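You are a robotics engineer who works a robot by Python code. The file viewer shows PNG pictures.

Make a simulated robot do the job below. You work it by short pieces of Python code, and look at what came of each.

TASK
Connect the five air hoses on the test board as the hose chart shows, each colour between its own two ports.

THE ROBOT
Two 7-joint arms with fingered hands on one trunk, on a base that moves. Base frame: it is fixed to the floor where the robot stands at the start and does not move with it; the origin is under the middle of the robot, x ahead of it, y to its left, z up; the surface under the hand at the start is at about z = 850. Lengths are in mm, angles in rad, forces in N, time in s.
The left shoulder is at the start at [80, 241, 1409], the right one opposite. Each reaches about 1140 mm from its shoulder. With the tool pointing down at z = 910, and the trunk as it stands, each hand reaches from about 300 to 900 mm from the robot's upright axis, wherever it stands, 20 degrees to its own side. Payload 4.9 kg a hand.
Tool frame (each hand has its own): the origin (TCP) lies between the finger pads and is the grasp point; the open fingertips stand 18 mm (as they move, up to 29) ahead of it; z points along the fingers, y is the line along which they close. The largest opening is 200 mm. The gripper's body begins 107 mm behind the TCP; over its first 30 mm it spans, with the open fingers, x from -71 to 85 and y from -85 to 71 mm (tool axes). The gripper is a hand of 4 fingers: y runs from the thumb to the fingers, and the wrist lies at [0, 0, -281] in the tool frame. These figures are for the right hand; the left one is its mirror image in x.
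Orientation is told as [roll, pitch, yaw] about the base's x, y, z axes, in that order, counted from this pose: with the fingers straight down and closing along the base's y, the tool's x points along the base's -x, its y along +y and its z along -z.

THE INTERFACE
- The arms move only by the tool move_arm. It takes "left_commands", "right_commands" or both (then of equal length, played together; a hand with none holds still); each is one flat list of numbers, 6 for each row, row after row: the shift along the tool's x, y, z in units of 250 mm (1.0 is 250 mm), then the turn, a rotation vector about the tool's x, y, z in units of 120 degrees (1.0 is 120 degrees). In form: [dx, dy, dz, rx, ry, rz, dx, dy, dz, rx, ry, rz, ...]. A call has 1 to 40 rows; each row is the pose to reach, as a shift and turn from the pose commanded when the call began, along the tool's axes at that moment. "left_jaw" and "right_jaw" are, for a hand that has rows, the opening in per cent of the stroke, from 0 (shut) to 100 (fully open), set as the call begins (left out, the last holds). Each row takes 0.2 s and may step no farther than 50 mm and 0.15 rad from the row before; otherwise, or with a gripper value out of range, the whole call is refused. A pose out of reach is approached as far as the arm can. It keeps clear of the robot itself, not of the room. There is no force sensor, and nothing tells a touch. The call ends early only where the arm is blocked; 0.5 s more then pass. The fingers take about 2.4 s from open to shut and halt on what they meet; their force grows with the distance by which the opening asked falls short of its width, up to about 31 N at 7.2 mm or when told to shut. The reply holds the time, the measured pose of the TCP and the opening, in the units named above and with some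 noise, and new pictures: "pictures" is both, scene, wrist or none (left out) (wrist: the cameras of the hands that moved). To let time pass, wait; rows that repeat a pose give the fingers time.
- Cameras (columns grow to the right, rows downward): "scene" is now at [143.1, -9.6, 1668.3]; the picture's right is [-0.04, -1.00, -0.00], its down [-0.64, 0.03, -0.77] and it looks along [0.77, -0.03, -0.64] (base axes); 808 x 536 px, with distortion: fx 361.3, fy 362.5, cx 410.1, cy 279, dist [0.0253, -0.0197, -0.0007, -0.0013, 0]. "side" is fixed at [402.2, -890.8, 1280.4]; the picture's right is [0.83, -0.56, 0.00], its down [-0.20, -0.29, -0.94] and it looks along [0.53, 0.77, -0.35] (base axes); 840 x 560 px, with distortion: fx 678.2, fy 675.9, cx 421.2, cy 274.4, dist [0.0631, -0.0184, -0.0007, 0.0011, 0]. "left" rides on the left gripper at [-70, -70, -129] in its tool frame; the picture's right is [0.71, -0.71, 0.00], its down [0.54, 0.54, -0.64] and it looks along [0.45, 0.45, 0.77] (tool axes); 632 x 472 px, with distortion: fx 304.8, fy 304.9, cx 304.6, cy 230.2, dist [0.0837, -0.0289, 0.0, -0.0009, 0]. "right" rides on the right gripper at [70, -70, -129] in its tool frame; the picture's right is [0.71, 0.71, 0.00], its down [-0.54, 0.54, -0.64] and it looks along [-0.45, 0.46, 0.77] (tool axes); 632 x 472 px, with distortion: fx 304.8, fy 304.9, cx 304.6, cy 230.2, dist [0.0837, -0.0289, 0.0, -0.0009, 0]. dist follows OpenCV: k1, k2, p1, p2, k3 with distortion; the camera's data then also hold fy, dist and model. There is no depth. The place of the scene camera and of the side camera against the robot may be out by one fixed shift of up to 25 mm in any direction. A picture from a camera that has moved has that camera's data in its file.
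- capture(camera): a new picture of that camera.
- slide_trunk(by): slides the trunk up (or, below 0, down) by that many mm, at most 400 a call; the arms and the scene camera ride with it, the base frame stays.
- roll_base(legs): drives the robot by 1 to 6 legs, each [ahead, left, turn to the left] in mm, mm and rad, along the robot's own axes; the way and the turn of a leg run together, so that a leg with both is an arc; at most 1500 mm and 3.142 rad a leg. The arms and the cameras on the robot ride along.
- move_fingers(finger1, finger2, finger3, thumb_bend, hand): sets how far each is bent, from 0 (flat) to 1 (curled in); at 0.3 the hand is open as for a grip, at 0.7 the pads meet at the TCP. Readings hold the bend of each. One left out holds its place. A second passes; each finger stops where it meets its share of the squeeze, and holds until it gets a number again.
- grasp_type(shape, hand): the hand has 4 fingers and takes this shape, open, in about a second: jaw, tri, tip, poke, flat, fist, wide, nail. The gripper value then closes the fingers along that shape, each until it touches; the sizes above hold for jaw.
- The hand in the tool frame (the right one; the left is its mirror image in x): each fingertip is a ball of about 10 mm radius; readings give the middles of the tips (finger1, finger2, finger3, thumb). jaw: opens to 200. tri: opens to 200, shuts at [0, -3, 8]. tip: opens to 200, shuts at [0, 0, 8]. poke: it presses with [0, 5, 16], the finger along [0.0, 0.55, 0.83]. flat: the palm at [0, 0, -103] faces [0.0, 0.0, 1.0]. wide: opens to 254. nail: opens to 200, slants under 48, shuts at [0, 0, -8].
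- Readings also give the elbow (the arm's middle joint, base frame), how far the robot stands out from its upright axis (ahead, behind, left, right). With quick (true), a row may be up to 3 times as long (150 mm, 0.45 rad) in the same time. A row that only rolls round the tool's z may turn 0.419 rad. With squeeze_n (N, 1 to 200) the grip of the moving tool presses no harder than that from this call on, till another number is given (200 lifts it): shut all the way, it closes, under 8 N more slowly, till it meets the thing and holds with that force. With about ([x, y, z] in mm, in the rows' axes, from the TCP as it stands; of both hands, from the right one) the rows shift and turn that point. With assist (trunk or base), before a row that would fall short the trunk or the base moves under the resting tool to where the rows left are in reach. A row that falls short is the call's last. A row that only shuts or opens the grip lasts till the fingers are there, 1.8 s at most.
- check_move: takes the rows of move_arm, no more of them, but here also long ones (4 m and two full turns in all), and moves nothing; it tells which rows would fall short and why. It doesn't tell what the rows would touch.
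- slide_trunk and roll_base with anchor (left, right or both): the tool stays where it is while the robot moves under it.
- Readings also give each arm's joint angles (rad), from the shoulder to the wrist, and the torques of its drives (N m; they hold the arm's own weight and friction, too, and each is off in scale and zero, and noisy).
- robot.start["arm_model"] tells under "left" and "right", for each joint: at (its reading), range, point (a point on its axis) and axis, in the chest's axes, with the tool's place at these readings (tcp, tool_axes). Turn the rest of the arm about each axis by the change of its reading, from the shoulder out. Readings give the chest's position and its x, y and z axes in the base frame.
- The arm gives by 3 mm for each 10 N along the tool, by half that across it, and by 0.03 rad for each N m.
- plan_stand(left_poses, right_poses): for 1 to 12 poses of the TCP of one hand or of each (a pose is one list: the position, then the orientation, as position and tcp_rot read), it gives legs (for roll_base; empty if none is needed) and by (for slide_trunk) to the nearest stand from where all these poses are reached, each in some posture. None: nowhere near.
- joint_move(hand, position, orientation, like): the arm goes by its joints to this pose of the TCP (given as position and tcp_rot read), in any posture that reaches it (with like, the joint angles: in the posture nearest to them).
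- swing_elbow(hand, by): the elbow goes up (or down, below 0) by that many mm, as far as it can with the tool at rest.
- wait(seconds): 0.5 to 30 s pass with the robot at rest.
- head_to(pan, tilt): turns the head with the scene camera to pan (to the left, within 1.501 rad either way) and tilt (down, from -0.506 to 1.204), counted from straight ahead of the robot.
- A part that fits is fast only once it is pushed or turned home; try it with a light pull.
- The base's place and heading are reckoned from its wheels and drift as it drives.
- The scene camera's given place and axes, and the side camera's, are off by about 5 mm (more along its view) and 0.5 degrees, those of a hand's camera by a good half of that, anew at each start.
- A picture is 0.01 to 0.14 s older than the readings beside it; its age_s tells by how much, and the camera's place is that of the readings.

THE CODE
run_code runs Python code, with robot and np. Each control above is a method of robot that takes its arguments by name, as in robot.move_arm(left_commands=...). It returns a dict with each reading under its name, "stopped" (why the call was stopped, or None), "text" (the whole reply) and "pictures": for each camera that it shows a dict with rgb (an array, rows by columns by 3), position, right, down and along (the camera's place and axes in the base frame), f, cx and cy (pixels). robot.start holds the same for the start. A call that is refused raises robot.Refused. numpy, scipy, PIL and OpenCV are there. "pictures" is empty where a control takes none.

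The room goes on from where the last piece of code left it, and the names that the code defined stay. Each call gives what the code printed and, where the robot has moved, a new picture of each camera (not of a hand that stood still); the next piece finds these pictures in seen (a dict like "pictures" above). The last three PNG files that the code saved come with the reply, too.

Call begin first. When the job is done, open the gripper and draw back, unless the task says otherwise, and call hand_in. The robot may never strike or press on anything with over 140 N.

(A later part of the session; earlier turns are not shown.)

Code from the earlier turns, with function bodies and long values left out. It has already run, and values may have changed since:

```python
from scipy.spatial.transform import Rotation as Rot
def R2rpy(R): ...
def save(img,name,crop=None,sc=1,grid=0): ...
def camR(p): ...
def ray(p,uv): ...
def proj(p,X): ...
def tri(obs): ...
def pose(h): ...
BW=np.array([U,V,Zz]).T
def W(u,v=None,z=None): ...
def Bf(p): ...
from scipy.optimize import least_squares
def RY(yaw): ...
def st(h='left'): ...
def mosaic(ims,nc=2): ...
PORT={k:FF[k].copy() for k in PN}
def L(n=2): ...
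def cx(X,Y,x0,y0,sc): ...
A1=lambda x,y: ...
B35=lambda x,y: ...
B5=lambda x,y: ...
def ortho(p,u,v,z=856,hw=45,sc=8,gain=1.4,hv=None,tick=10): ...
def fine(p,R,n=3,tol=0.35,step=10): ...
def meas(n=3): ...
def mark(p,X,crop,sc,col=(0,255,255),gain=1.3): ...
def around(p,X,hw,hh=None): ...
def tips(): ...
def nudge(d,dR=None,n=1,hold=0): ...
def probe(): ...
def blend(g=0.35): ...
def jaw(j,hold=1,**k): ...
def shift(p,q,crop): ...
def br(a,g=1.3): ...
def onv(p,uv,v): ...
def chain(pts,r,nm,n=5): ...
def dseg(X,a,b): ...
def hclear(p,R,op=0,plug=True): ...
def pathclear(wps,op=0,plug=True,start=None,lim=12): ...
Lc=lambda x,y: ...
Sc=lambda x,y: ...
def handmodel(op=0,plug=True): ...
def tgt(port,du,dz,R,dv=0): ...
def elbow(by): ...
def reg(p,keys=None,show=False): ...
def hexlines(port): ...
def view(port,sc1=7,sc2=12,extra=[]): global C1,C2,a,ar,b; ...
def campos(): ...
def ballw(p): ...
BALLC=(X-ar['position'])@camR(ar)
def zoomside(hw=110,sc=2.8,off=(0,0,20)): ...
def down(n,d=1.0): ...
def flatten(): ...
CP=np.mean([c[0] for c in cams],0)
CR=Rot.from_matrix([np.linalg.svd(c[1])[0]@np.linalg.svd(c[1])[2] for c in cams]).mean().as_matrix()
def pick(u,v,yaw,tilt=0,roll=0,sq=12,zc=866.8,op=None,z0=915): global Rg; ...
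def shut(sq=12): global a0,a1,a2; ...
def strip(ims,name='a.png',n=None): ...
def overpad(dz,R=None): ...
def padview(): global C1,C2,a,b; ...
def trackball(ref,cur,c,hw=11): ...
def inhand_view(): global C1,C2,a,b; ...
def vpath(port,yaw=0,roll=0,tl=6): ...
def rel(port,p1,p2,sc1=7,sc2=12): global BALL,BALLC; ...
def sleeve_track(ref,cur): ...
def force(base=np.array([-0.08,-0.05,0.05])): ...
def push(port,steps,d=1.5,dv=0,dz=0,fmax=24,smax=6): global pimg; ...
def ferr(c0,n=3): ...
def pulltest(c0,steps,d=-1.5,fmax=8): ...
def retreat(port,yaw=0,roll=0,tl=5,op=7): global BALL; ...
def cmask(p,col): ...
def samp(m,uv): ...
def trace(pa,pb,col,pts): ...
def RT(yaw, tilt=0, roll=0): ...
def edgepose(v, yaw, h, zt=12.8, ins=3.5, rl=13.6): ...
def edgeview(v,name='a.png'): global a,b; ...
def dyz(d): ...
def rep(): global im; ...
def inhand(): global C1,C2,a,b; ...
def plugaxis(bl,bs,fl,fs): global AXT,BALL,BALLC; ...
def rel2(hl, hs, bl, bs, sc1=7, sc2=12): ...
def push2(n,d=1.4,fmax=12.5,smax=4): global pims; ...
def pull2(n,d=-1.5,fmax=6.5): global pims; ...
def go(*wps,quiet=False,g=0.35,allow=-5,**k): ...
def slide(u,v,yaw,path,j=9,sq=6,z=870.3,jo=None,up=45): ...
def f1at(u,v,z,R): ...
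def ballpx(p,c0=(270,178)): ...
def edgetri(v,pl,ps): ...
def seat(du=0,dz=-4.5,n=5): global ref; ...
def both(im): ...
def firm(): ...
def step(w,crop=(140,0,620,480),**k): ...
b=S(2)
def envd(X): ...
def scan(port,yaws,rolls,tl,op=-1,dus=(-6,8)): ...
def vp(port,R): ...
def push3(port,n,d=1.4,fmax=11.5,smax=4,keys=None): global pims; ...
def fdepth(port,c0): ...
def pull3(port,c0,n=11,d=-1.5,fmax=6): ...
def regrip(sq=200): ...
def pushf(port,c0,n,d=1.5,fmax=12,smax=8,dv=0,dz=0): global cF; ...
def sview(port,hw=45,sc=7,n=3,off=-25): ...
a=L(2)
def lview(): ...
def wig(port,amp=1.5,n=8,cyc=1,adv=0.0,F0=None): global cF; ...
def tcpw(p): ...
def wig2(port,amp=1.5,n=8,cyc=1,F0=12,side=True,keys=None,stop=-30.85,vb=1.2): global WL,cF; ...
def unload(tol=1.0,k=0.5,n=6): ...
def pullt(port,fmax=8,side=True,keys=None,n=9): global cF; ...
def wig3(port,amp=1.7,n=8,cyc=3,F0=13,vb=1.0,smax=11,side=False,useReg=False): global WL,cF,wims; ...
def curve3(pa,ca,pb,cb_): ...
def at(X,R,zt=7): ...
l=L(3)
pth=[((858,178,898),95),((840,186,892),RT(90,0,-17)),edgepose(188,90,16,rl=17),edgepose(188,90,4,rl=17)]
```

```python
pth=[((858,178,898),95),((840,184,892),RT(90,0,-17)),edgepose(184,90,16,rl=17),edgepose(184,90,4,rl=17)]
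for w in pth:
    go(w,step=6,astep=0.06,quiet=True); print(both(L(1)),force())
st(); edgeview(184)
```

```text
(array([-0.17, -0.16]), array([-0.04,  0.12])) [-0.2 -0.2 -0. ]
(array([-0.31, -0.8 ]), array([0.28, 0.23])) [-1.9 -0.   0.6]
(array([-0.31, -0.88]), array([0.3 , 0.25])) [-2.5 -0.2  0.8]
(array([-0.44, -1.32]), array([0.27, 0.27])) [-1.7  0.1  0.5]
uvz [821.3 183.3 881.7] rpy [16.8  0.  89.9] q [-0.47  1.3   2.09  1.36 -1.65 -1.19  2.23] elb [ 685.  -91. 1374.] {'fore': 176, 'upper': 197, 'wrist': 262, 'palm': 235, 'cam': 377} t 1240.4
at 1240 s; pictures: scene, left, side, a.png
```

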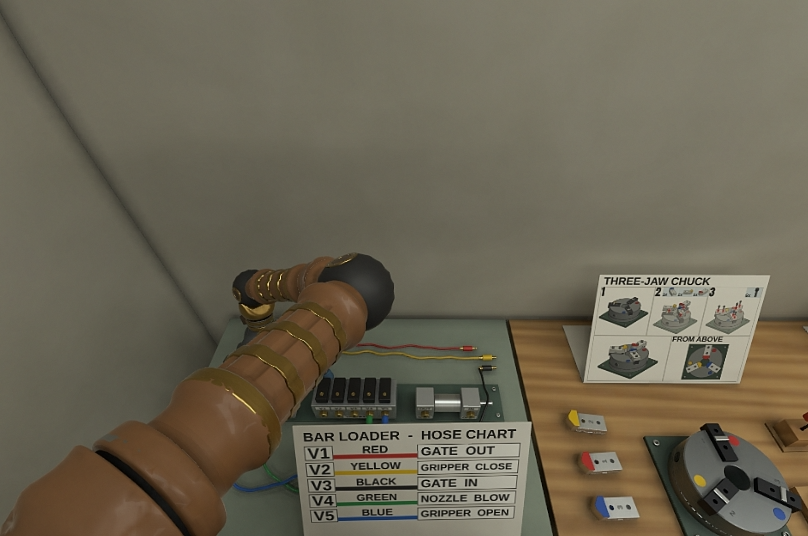

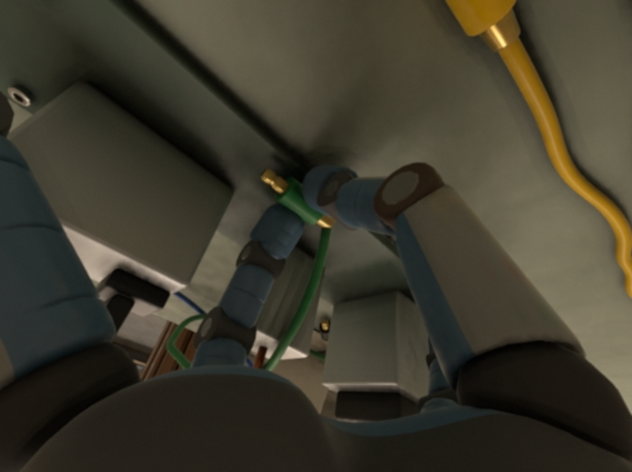

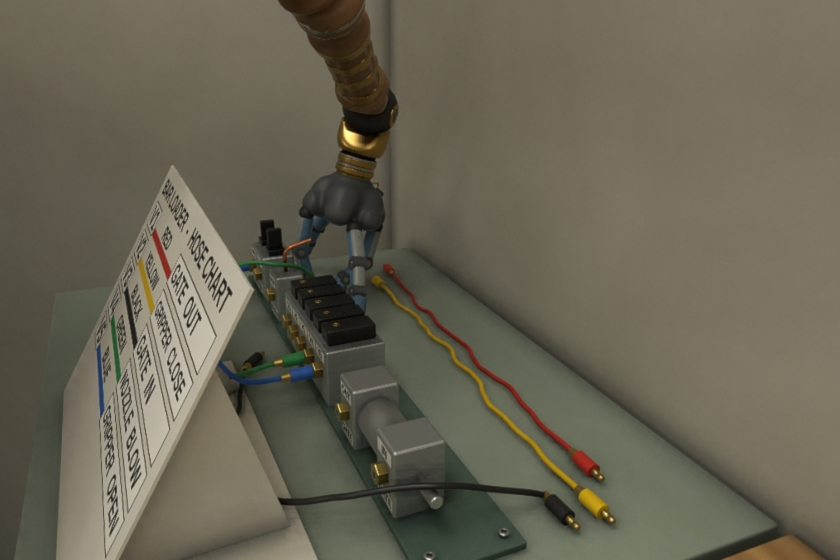

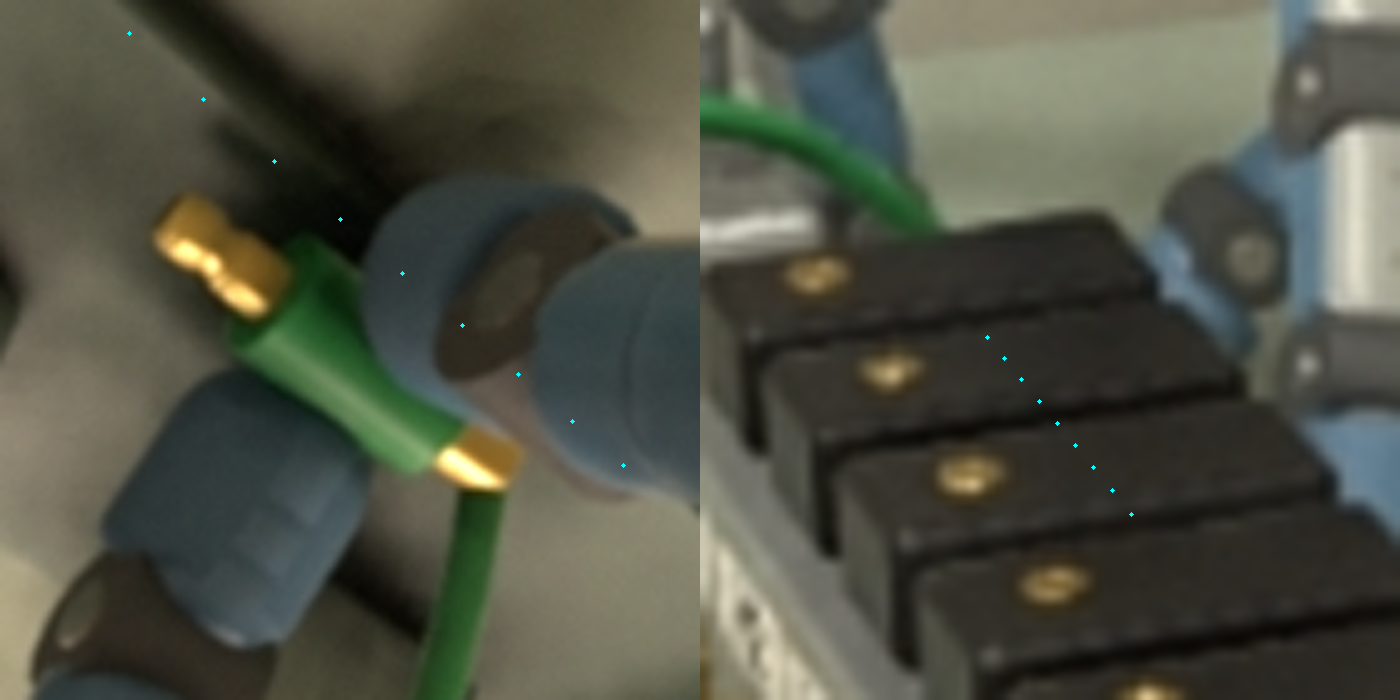

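```python
cb=(268.5,177.5); ims=seat(1.2,n=7)
```

```text
(array([ 0.01, -0.06]), 1.0) dy,dz [0.   0.06] [-1.4 -0.   0.4] [820.  183.7 876.8] cmd [822.  183.8 876.9] [[0.1, 14.3, 7.8], [0.8, -14.8, 7.9]] [-1.21, 31.81, -9.61, 0.52]
(array([-0.14, -0.1 ]), 1.0) dy,dz [0.15 0.29] [-1.8  0.4  0.5] [820.  183.6 876.9] cmd [822.  183.8 876.9] [[-0.2, 14.9, 7.8], [0.6, -14.8, 8.0]] [-0.88, 30.12, -10.94, 0.36]
(array([-0.2 ,  0.47]), 0.99) dy,dz [ 0.12 -0.35] [-1.7  0.5  0.5] [819.5 183.7 876.6] cmd [821.6 183.8 875.6] [[-0.2, 14.9, 7.8], [-0.1, -14.7, 8.8]] [-0.6, 30.04, -10.06, 0.13]
(array([-0.4 ,  1.39]), 0.99) dy,dz [ 0.16 -1.27] [-1.1  0.9  0.3] [821.2 184.1 876.9] cmd [821.2 183.8 874.2] [[-0.2, 14.9, 7.8], [-0.1, -14.7, 8.8]] [0.66, 28.71, -9.88, -0.66]
(array([-1.45,  4.02]), 0.99) dy,dz [ 0.74 -3.31] [ 0.2  0.4 -0.1] [820.1 184.3 875.7] cmd [820.8 183.8 872.9] [[-0.7, 16.5, 7.9], [0.0, -13.9, 7.3]] [-0.61, 28.82, -9.54, 0.14]
(array([-1.64,  5.85]), 0.99) dy,dz [ 0.63 -5.38] [ 0.2  1.  -0.1] [819.5 184.8 873.8] cmd [820.4 183.8 871.5] [[0.1, 16.6, 9.4], [0.0, -13.9, 7.3]] [-0.73, 28.12, -9.1, 0.09]
at 1246 s; pictures: scene, left, side, b.png
```

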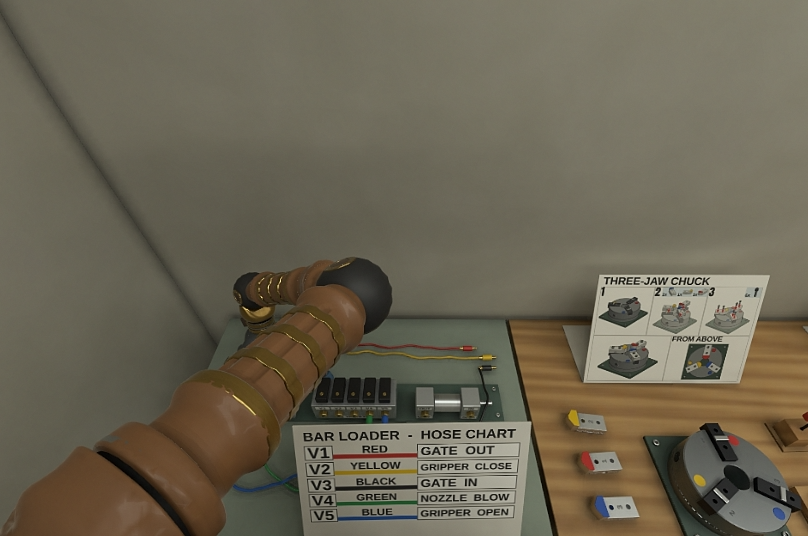

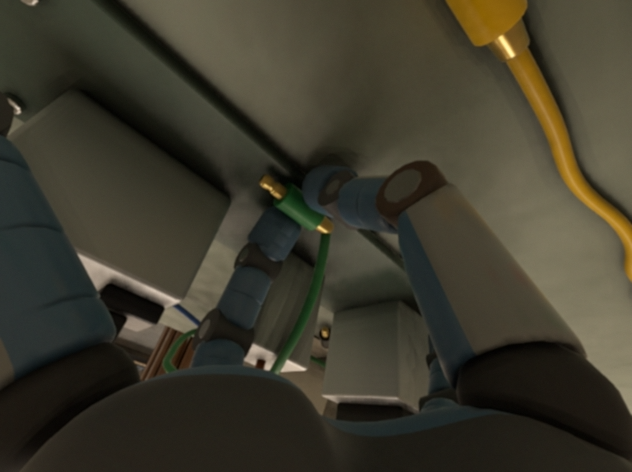

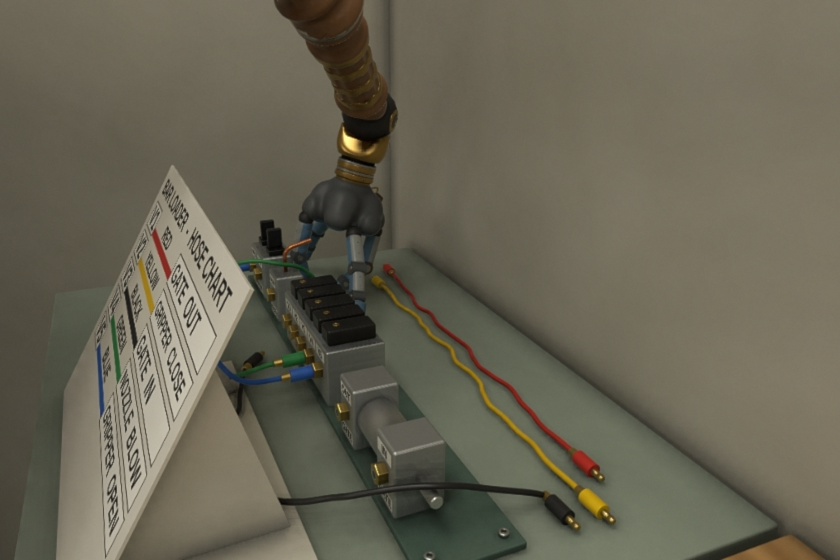

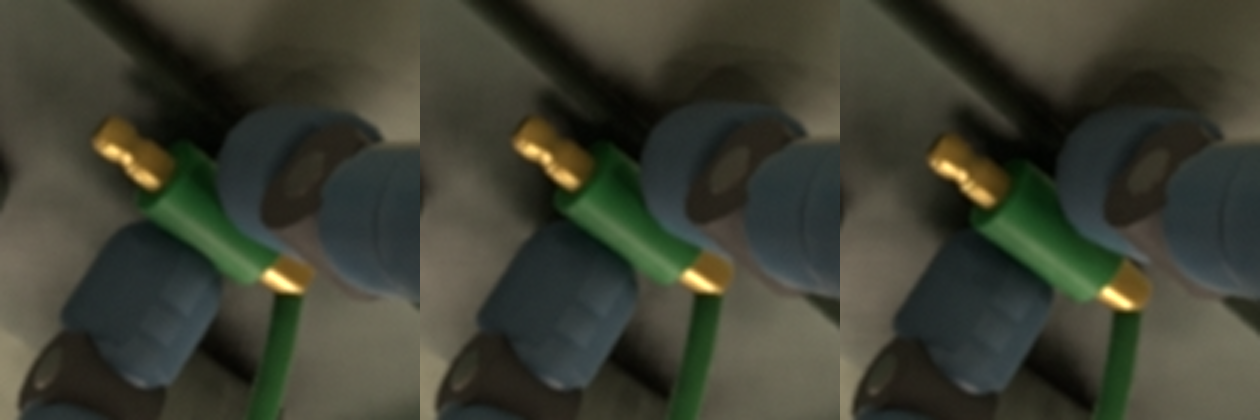

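```python
firm()
go(((850,170,930),RT(90,0,0)),((860,110,985),RT(90,0,0)),step=10,astep=0.08); print(both(L(1)))
inhand()
BALL=np.array([-27.,0,7.5]); scan('BLOW',(-3,0,3),(-22,-18,-15,15,18,22),0,dus=(-6,17))
```

```text
w 11.9 [0.16, 0.69, 0.17, 0.68] [[-130.2, -0.8, -2.3], [0.5, 15.2, 7.0], [129.1, 0.4, -1.0], [-0.2, -13.4, 6.8]]
(array([ 0.16, -4.48]), array([ 0.34, -3.66]))
(array([ 0.07, -4.3 ]), array([ 0.5 , -3.97]))
[0.0, 0.68, 0.1, 0.68] [[-140.4, -0.8, -9.6], [-0.4, 13.8, 7.2], [139.2, -0.1, -9.0], [-0.2, -13.4, 6.8]]
(array([-0.08, -3.51]), array([ 0.62, -3.57]))
uvz [859.5 110.8 985.5] rpy [ 0.1 -0.2 90.4] q [-0.69  1.52  2.09  1.72 -1.43 -1.06  2.05] elb [ 657. -186. 1473.] {'fore': 226, 'upper': 291, 'wrist': 213, 'palm': 181, 'cam': 319} t 1259.6
(array([-0.22, -2.76]), array([ 0.43, -3.33]))
(337, 209, 387, 259)
-3 -22 {}
-3 -18 {}
-3 -15 {}
-3 15 {'f1-tube': 0.8}
-3 18 {'f1-tube': 4.6, 'pinch-grip': 5.3}
-3 22 {'pinch-grip': 5.0}
0 -22 {}
0 -18 {}
0 -15 {'f1-tube': 3.3}
0 15 {'f1-tube': 4.6}
0 18 {}
0 22 {}
3 -22 {'pinch-valve': 4.2}
3 -18 {'f1-tube': 3.3, 'pinch-valve': 5.6}
3 -15 {'f1-tube': -0.5}
3 15 {}
3 18 {}
3 22 {}
at 1260 s; pictures: scene, left, side, a.png
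```

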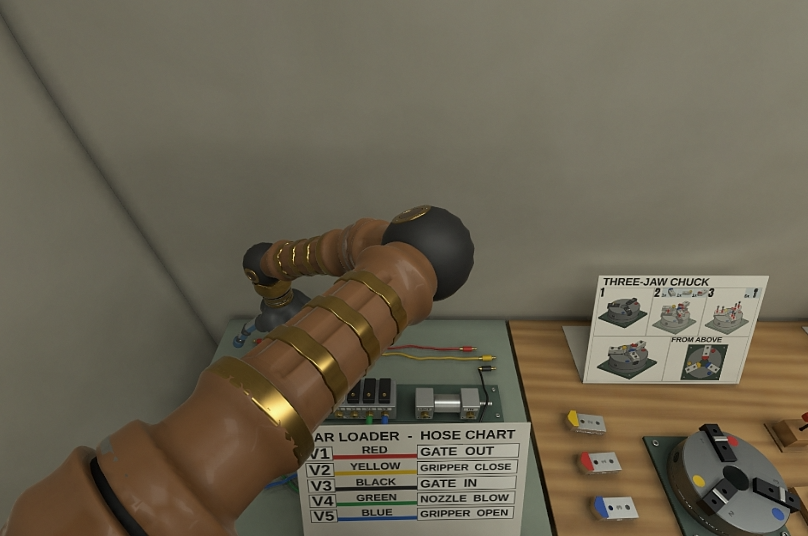

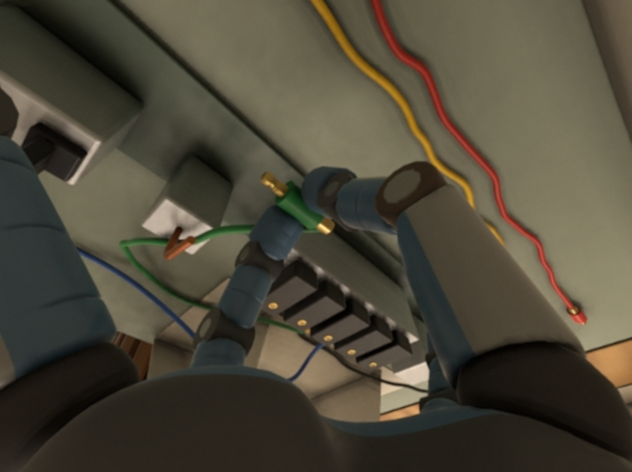

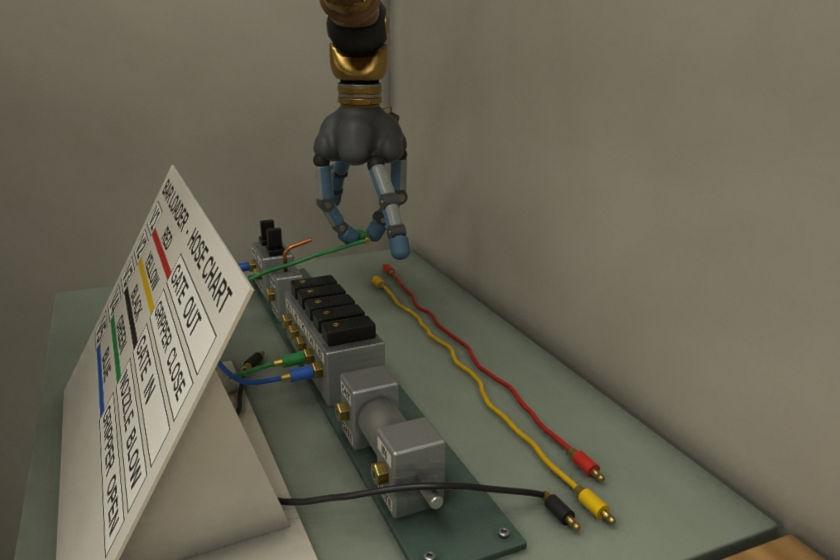

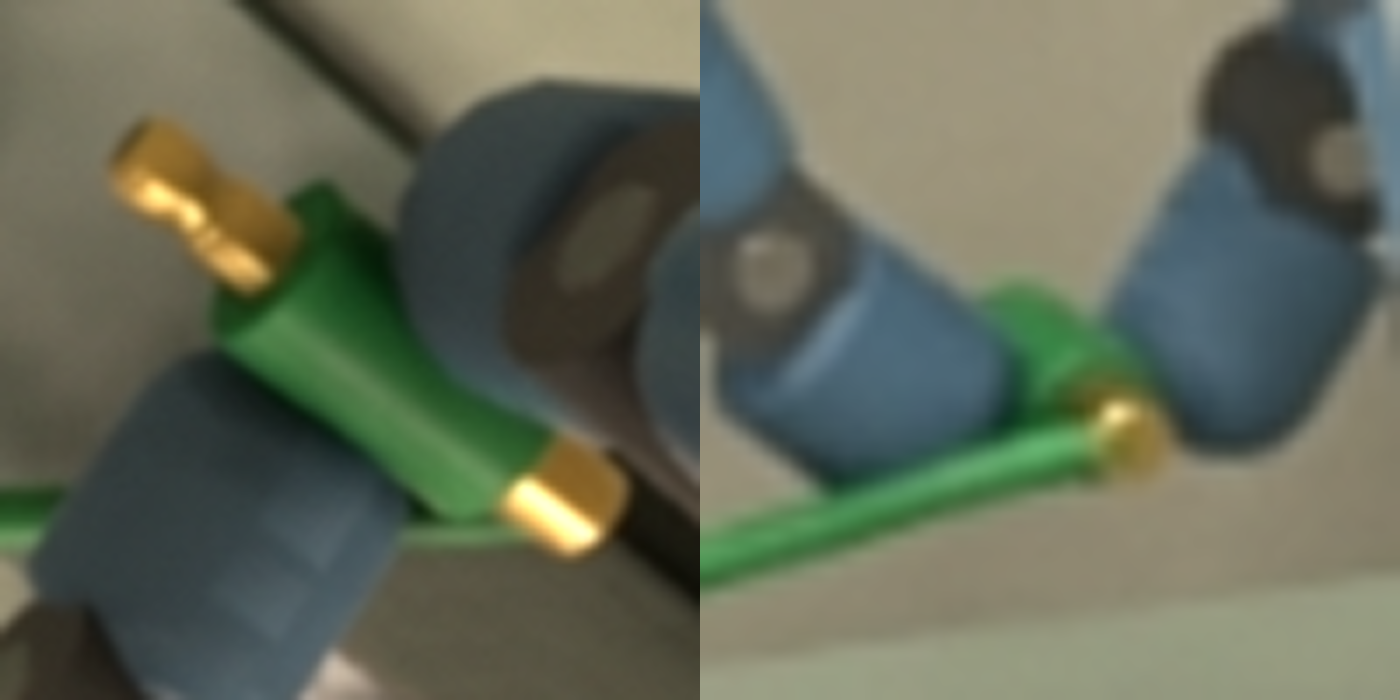

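```python
sims=[]
pth=[((870,100,1000),60),((880,90,1005),30),((885,85,1005),0)]
print(pathclear(pth,lim=15))
for w in pth: step(w,crop=(200,120,520,360),step=10)
save(mosaic(sims,3),'a.png',sc=1.6)
```

```text
[ 870  100 1000] {}
[ 880   90 1005] {}
[ 885   85 1005] {'f1-wallB': 14.0}
14.0
(array([-0.13, -1.83]), array([ 0.38, -3.09])) [ 0.   0.7 -0. ] {'fore': 239, 'upper': 293, 'wrist': 223, 'palm': 189, 'cam': 335} [ 654. -193. 1476.]
(array([ 0.24, -0.79]), array([-0.08, -3.02])) [0.3 0.1 0. ] {'fore': 244, 'upper': 285, 'wrist': 231, 'palm': 197, 'cam': 335} [ 645. -200. 1467.]
(array([ 0.06, -1.07]), array([-0.06, -3.11])) [-0.3  0.5 -0. ] {'fore': 243, 'upper': 279, 'wrist': 235, 'palm': 200, 'cam': 313} [ 638. -206. 1459.]
at 1265 s; pictures: scene, left, side, a.png
```

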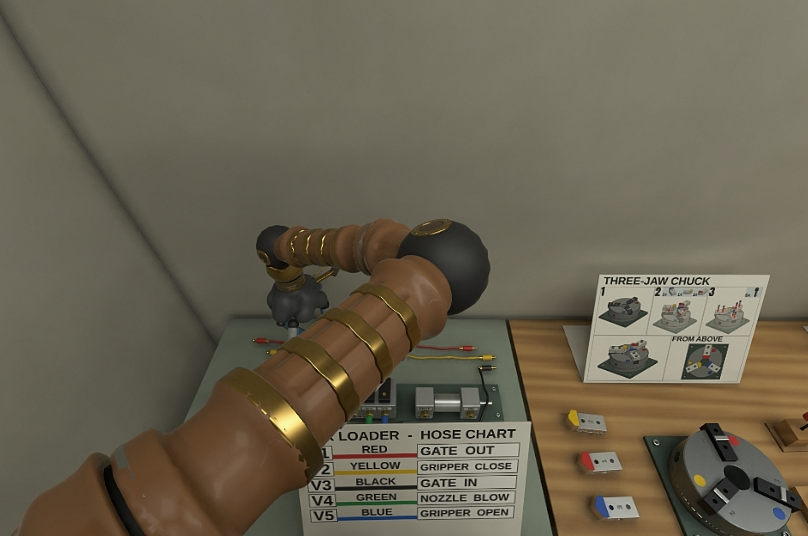

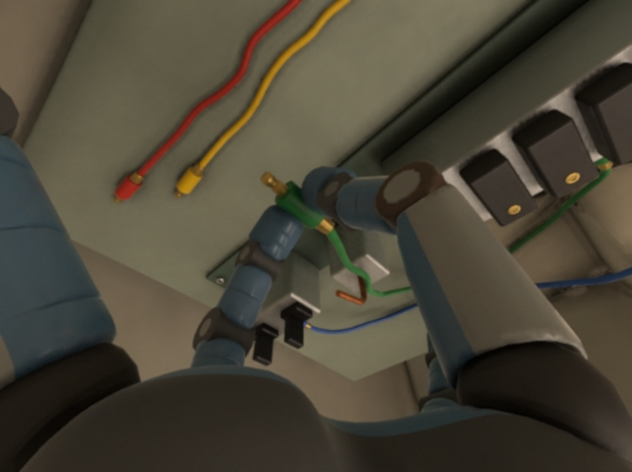

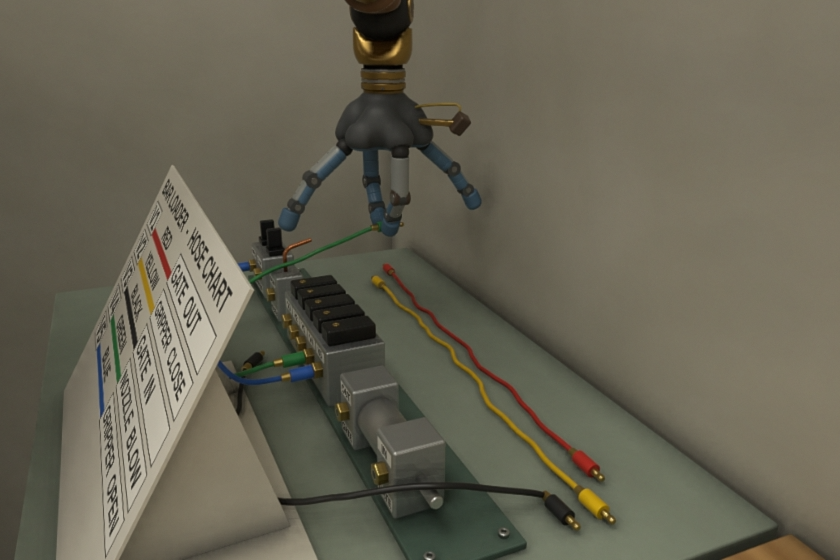

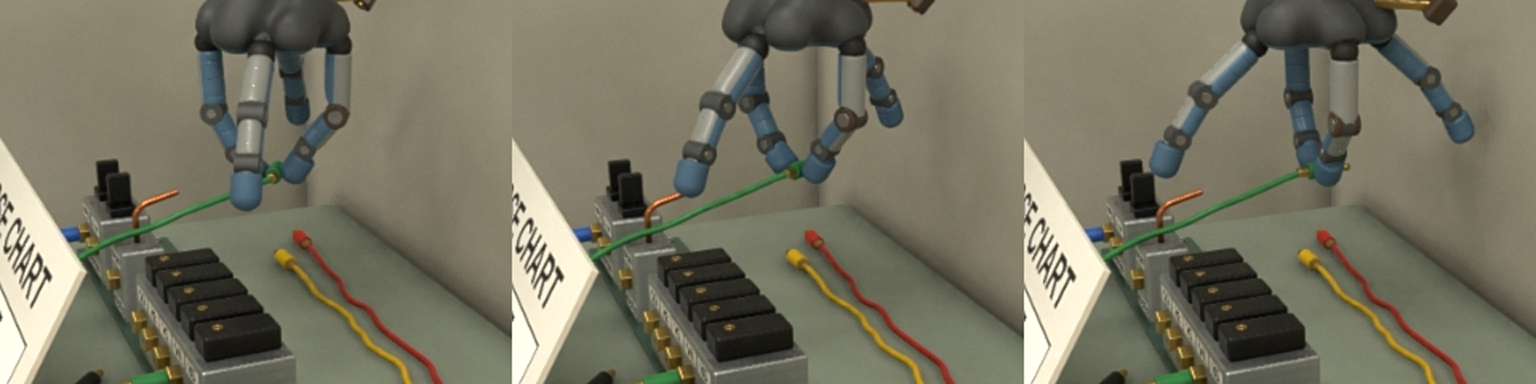

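```python
sims=[]
pth=[((830,90,1005),0),((770,95,1005),0)]
print(pathclear(pth,lim=15))
for w in pth: step(w,crop=(200,120,520,360),step=10)
save(mosaic(sims,2),'b.png',sc=1.6)
inhand()
```

```text
[ 830   90 1005] {}
[ 770   95 1005] {}
18.774731574320754
(array([ 0.16, -0.95]), array([-0.16, -3.21])) [-0.4  0.2 -0. ] {'fore': 215, 'upper': 284, 'wrist': 183, 'palm': 147, 'cam': 257} [ 627. -222. 1466.]
(array([-0.35, -2.07]), array([-0.28, -3.09])) [-0.7 -0.2 -0. ] {'fore': 181, 'upper': 286, 'wrist': 129, 'palm': 92, 'cam': 197} [ 612. -237. 1470.]
(278, 207, 328, 257)
at 1269 s; pictures: scene, left, side, b.png, a.png
```

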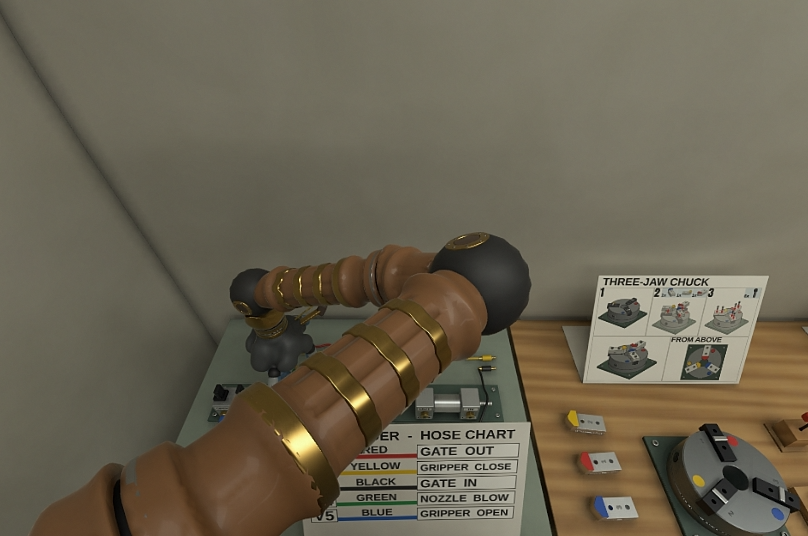

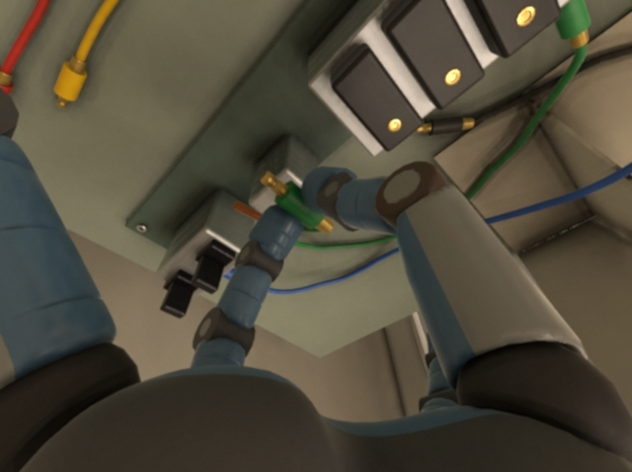

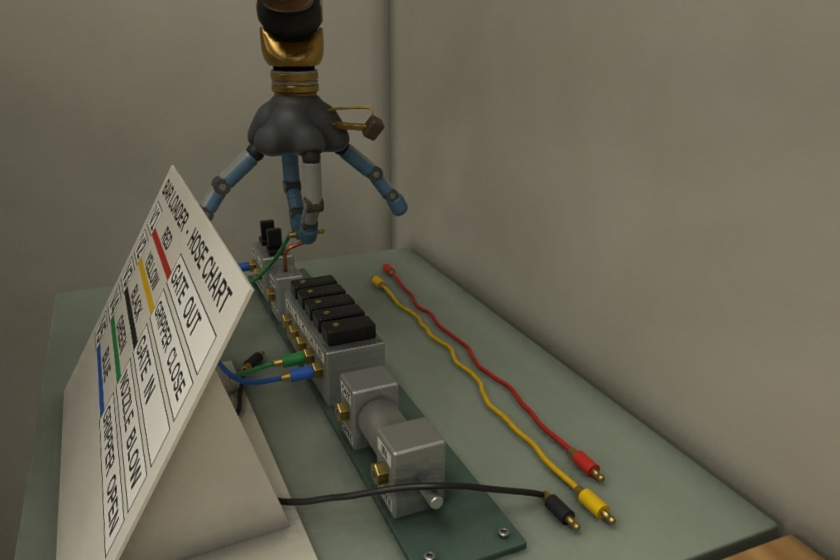

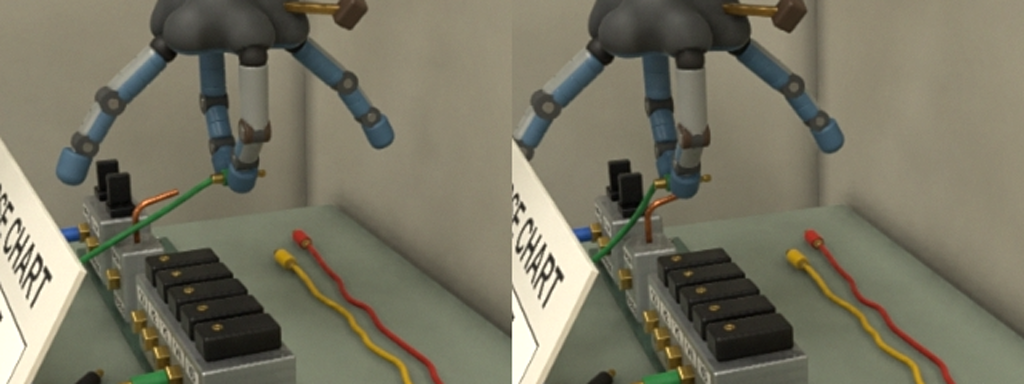

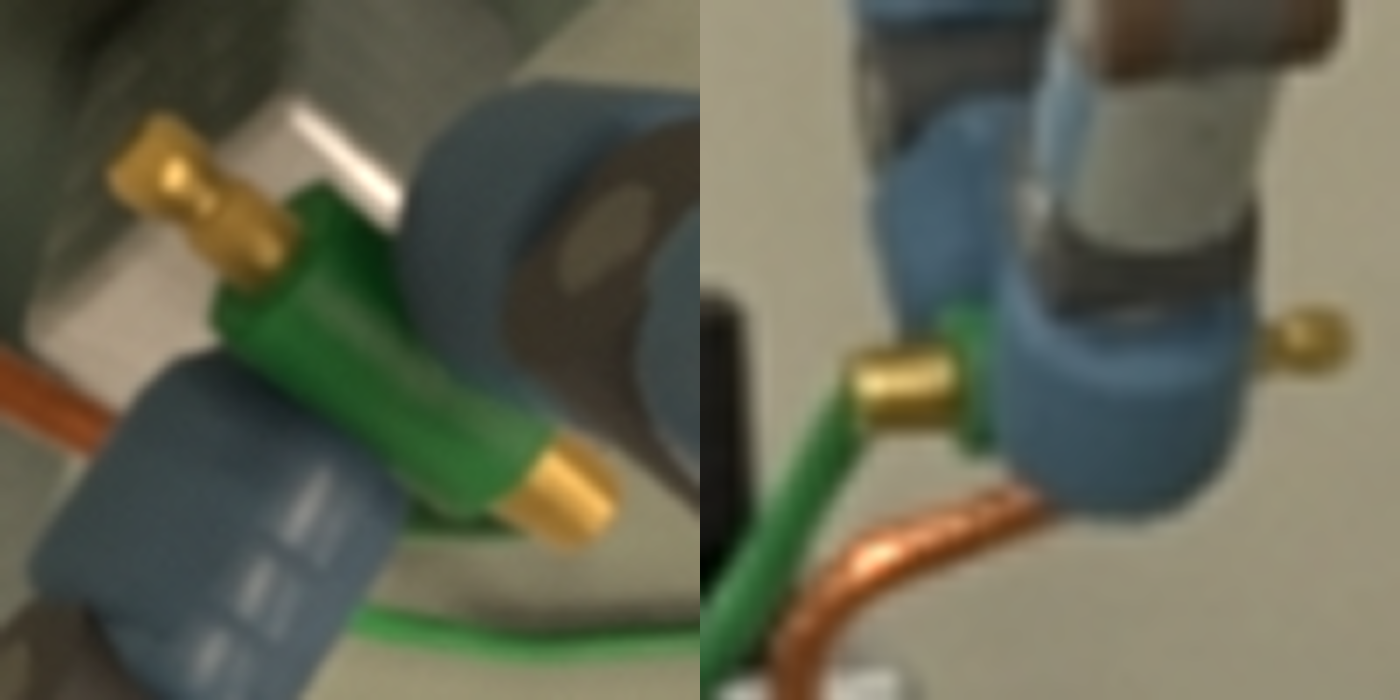

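```python
plugaxis((160,168),(1315,340),(558,490),(905,387))
```

```text
[-25.59   1.41   9.65] [0.9, 0.9]
[16.88  0.39  7.8 ] [1.3, 1.3]
len 42.5
pitch(up+) -2.5 yaw(+y) 1.4
at 1269 s; pictures: none, as the robot has not moved
```

```python
def aimR(roll,head=-0.3,up=0):
    R=RT(0,0,roll); t=W(np.cos(np.radians(head)),np.sin(np.radians(head)),np.sin(np.radians(up))); a_=R@AXT
    ax=np.cross(a_,t/np.linalg.norm(t)); return Rot.from_rotvec(ax/np.linalg.norm(ax)*np.arcsin(np.linalg.norm(ax))).as_matrix()@R
Ri=aimR(19); print(np.degrees(R2rpy(BW.T@Ri)))
sims=[]
pth=[((720,105,1005),0),((690,130,990),RT(0,0,10)),tgt('BLOW',-14,60,Ri,dv=3),tgt('BLOW',-12,25,Ri,dv=3),tgt('BLOW',-8,0,Ri,dv=2)]
print(pathclear(pth+[tgt('BLOW',17,0,Ri,dv=2)],lim=10,plug=False))
```

```text
[-18.995  -2.8    -0.787]
[ 720  105 1005] {}
[690 130 990] {}
[678.6 142.9 964. ] {}
[680.6 142.9 929. ] {'f1-tube': 5.9}
[684.6 141.9 904. ] {'f1-tube': 5.7}
[709.6 141.9 904. ] {'pinch-noz': 8.3, 'pinch-grip': 8.4, 'f1-tube': 8.7}
5.651527801682086
at 1269 s; pictures: none, as the robot has not moved
```

```python
for w in pth[:2]: step(w,crop=(160,120,480,360),step=10)
for w in pth[2:]: step(w,crop=(160,120,480,360),step=6)
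save(mosaic(sims,3),'b.png',sc=1.5)
view('BLOW'); st()
```

```text
(array([-0.49, -2.27]), array([-0.24, -3.15])) [-0.6 -0.5  0. ] {'fore': 157, 'upper': 281, 'wrist': 92, 'palm': 53, 'cam': 147} [ 604. -248. 1464.]
(array([-0.26, -1.32]), array([-0.23, -3.17])) [-0.1 -1.8  0.3] {'fore': 158, 'upper': 269, 'wrist': 108, 'palm': 68, 'cam': 126} [ 653. -187. 1450.]
(array([-0.18, -0.76]), array([-0.28, -2.94])) [-0.  -2.1  0.7] {'fore': 151, 'upper': 252, 'wrist': 129, 'palm': 92, 'cam': 125} [ 682. -128. 1430.]
(array([0.34, 0.2 ]), array([-0.31, -3.02])) [ 0.4 -2.1  0.7] {'fore': 126, 'upper': 228, 'wrist': 133, 'palm': 100, 'cam': 132} [ 681. -125. 1402.]
(array([-0.78, -1.65]), array([-0.34, -2.96])) [ 0.2 -2.3  0.8] {'fore': 110, 'upper': 214, 'wrist': 140, 'palm': 109, 'cam': 144} [ 679. -116. 1390.]
no dots
(220, 129, 316, 225) (233, 267, 289, 323)
uvz [684.5 141.8 904. ] rpy [-19.1  -2.6  -0.7] q [-0.51  1.36  2.27  1.98 -1.03 -1.4  -0.15] elb [ 679. -116. 1390.] {'fore': 110, 'upper': 214, 'wrist': 140, 'palm': 109, 'cam': 144} t 1276.6
at 1277 s; pictures: scene, left, side, b.png, a.png
```

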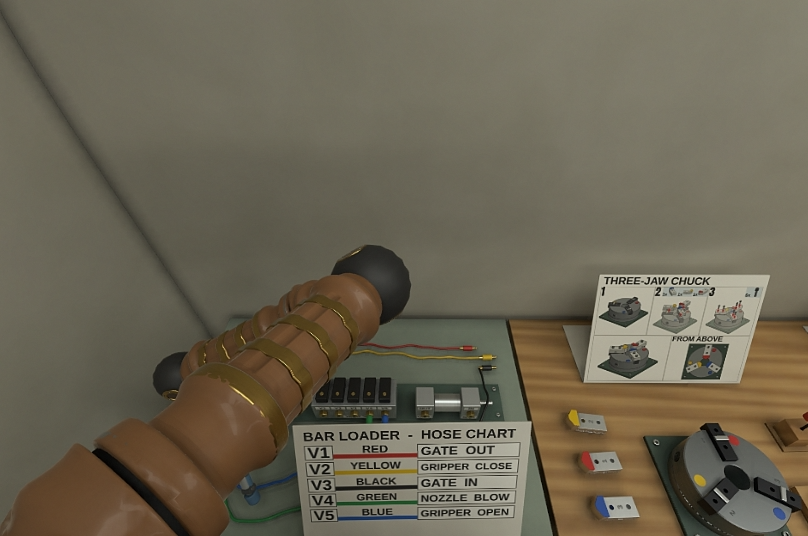

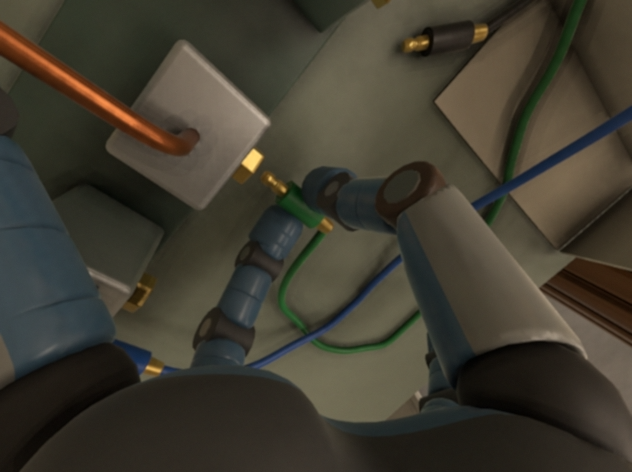

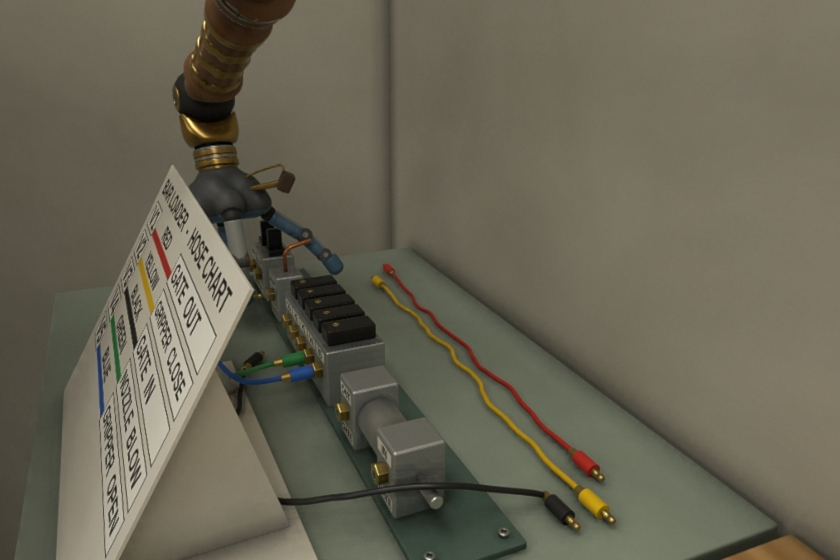

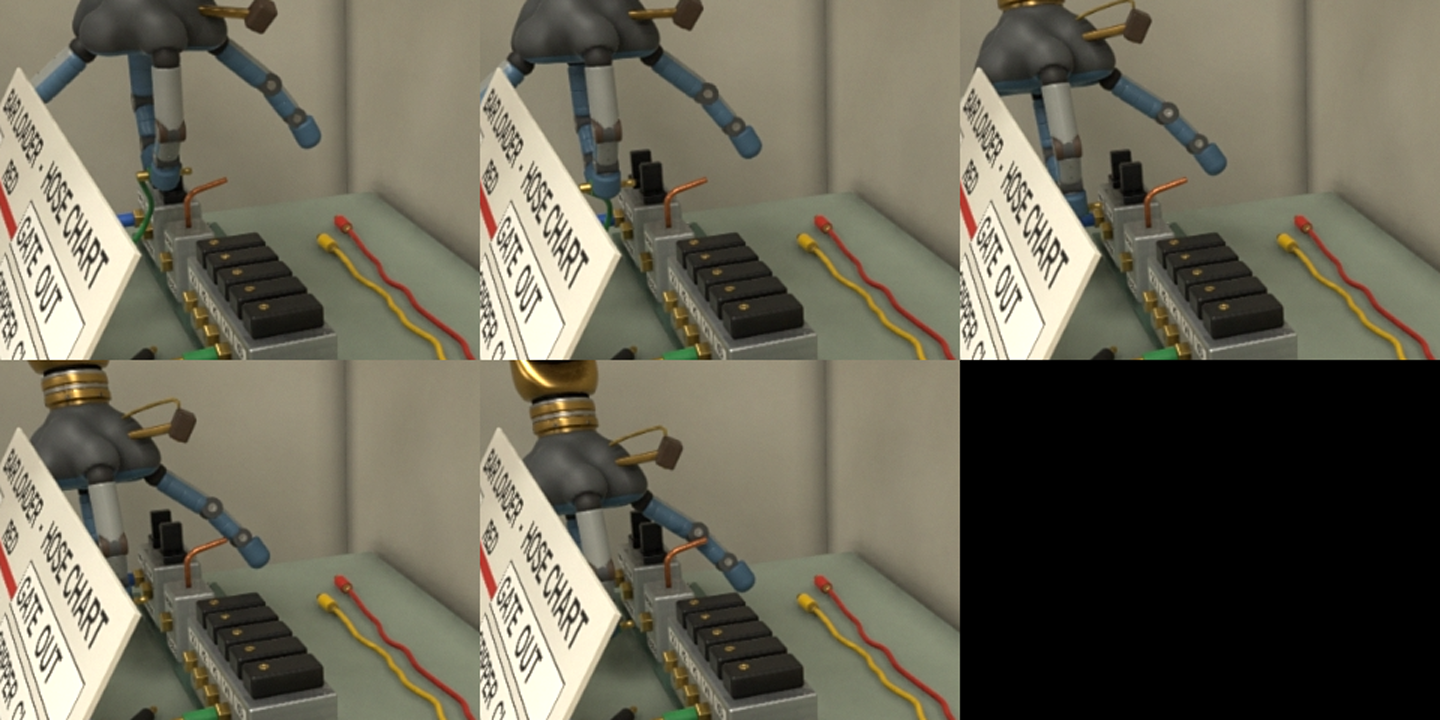

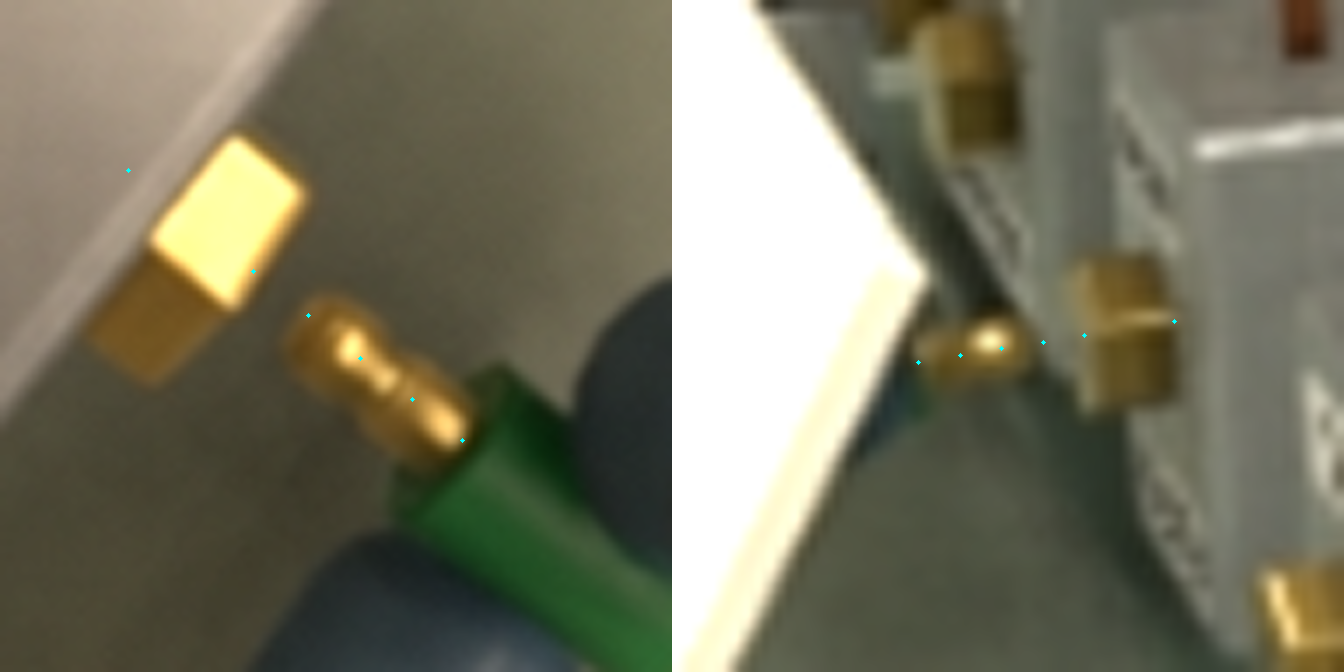

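```python
def hexv(port,ang,r,du=0): return PORT[port]+W(du,r*np.cos(np.radians(ang)),r*np.sin(np.radians(ang)))
def rel3(port,hl,hs,bl,bs,sc1=7,sc2=12,r=None,show=True):
    # hl, hs: {(angle,du):pixel}; angle 0 = +v, 90 = up
    global BALLC,BALL,arc,bsc
    f1=lambda p:np.array(cx(p[0],p[1],C1[0],C1[1],sc1)); f2=lambda p:np.array(cx(p[0]-672,p[1],C2[0],C2[1],sc2))
    def cam(p,d): q=dict(p); q['position']=p['position']+d; return q
    def f(x):
        rr=r or x[6]; ca,cb_=cam(ar,x[:3]),cam(b,x[3:6])
        return np.r_[np.concatenate([proj(ca,hexv(port,k[0],rr,k[1]))-f1(p) for k,p in hl.items()])/0.4,np.concatenate([proj(cb_,hexv(port,k[0],rr,k[1]))-f2(p) for k,p in hs.items()])/0.3,x[:6]/2.0,(x[6]-10.5)/3]
    o=least_squares(f,np.r_[np.zeros(6),10.5]); x=o.x; arc,bsc=cam(ar,x[:3]),cam(b,x[3:6])
    X,e=tri([(arc,f1(bl)),(bsc,f2(bs))]); o_,dd=ray(arc,f1(bl)); X=o_+dd*((X-o_)@dd)
    BALLC=(X-arc['position'])@camR(arc); BALL=CP+CR@BALLC
    print('r %.1f'%x[6],'shiftL',Bf(x[:3]).round(1),'shiftS',Bf(x[3:6]).round(1),'res',o.fun[:-7].round(1)); print('rel',Bf(X-PORT[port]).round(2),e,'tool',BALL.round(2))
    pts=[hexv(port,a_,r or x[6],d) for a_ in range(30,390,60) for d in (0,)]+[PORT[port]+W(d,0,0) for d in (-20,-15,-10,-5,0)]
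    if show: save(np.hstack([mark(arc,pts,C1,sc1,gain=1.3),mark(bsc,pts,C2,sc2,gain=1.8)]),'a.png')
    return Bf(X-PORT[port])
d=rel3('BLOW',{(150,0):(310,192),(90,0):(237,312),(30,0):(152,389)},{(150,0):(1092,323),(210,0):(1092,411),(90,0):(1070,260)},(334,344),(995,349))
```

```text
r 10.4 shiftL [-1.  -1.5  0.8] shiftS [1.  0.1 0.4] res [ 1.   0.3 -0.7 -0.6 -0.2  0.4 -0.8  1.   1.1 -1.4 -0.2  0.3]
rel [-8.91 -1.11  0.62] [0.5, 0.5] tool [-26.1    0.85   9.25]
at 1277 s; pictures: a.png
```

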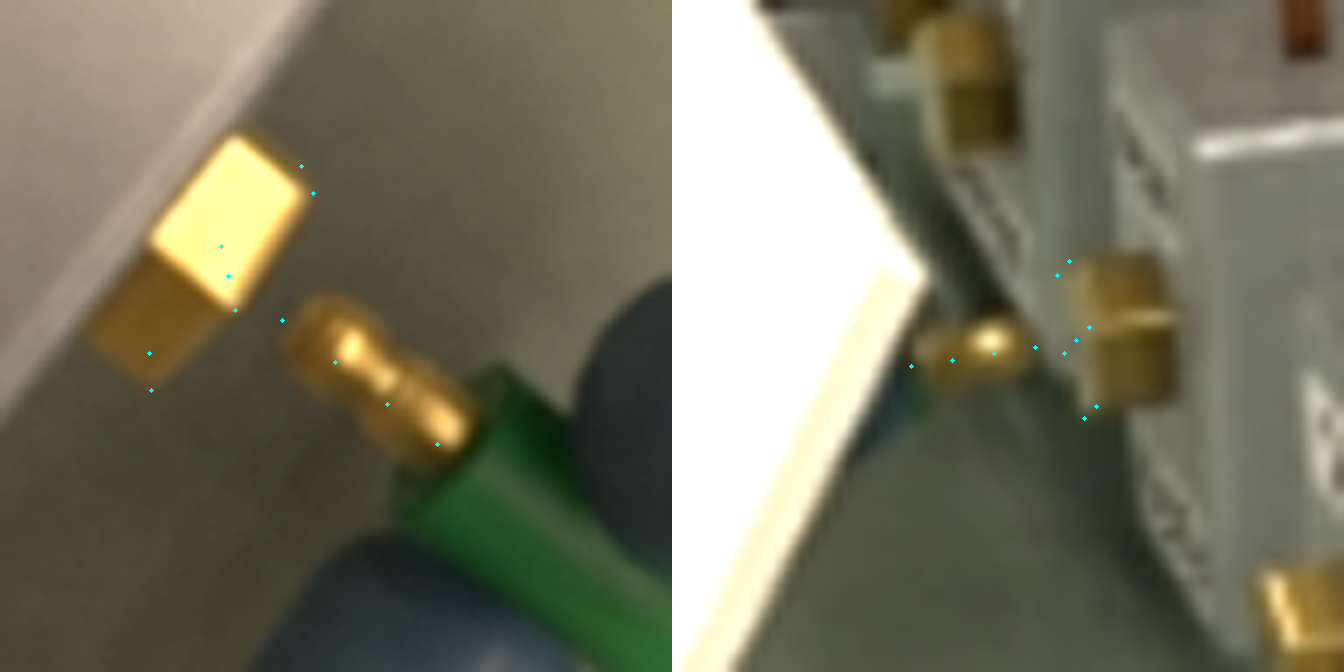

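```python
nudge((3.5,1.1,-0.5),n=2,hold=1); view('BLOW'); REF=a; PUSH=[-5.4]; F00=force(); print(F00)
def push4(port,n,d=1.4,fmax=9,smax=4):
    global pims
    pims=[]
    for i in range(n):
        nudge((d,0,0),hold=1); im=L(1); pims.append(im); PUSH[0]+=d; sl=sleeve_track(REF,im); f=force()
        print('cmd %.1f'%PUSH[0],'ball',Bf(pose('left')[0]+pose('left')[1]@BALL-PORT[port]).round(1),'slip',sl,'F',f)
        if not np.linalg.norm(sl)<smax: print('slip!'); break
        if f[0]*np.sign(d)>fmax: print('force'); break
    strip(pims[::max(1,len(pims)//4)][:3]+pims[-1:],'b.png',4)
push4('BLOW',9,fmax=8)
```

```text
no dots
(224, 129, 320, 225) (233, 267, 289, 323)
[-0.3 -2.8  1. ]
cmd -4.0 ball [-2.5  2.  -0.1] slip [0.08 0.1 ] F [-0.1 -2.   0.7]
cmd -2.6 ball [-2.7  1.7 -0.4] slip [0.16 0.16] F [-0.1 -2.7  0.9]
cmd -1.2 ball [0.3 1.5 0.2] slip [0.25 0.2 ] F [-0.2 -2.1  0.7]
cmd 0.2 ball [2.6 2.7 1.9] slip [0.38 0.45] F [ 0.1 -2.5  0.9]
cmd 1.6 ball [ 2.   2.4 -0.1] slip [0.51 0.46] F [ 1.2 -2.7  1. ]
cmd 3.0 ball [2.5 1.6 0.4] slip [0.88 0.65] F [ 2.1 -1.8  0.7]
cmd 4.4 ball [4.  2.2 0.7] slip [1.18 0.88] F [ 3.5 -1.7  0.8]
cmd 5.8 ball [3.9 1.3 0.7] slip [1.45 1.02] F [ 4.  -1.8  0.8]
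cmd 7.2 ball [7.1 2.  0. ] slip [1.24 0.87] F [ 3.7 -1.8  0.8]
at 1282 s; pictures: scene, left, side, a.png, b.png
```

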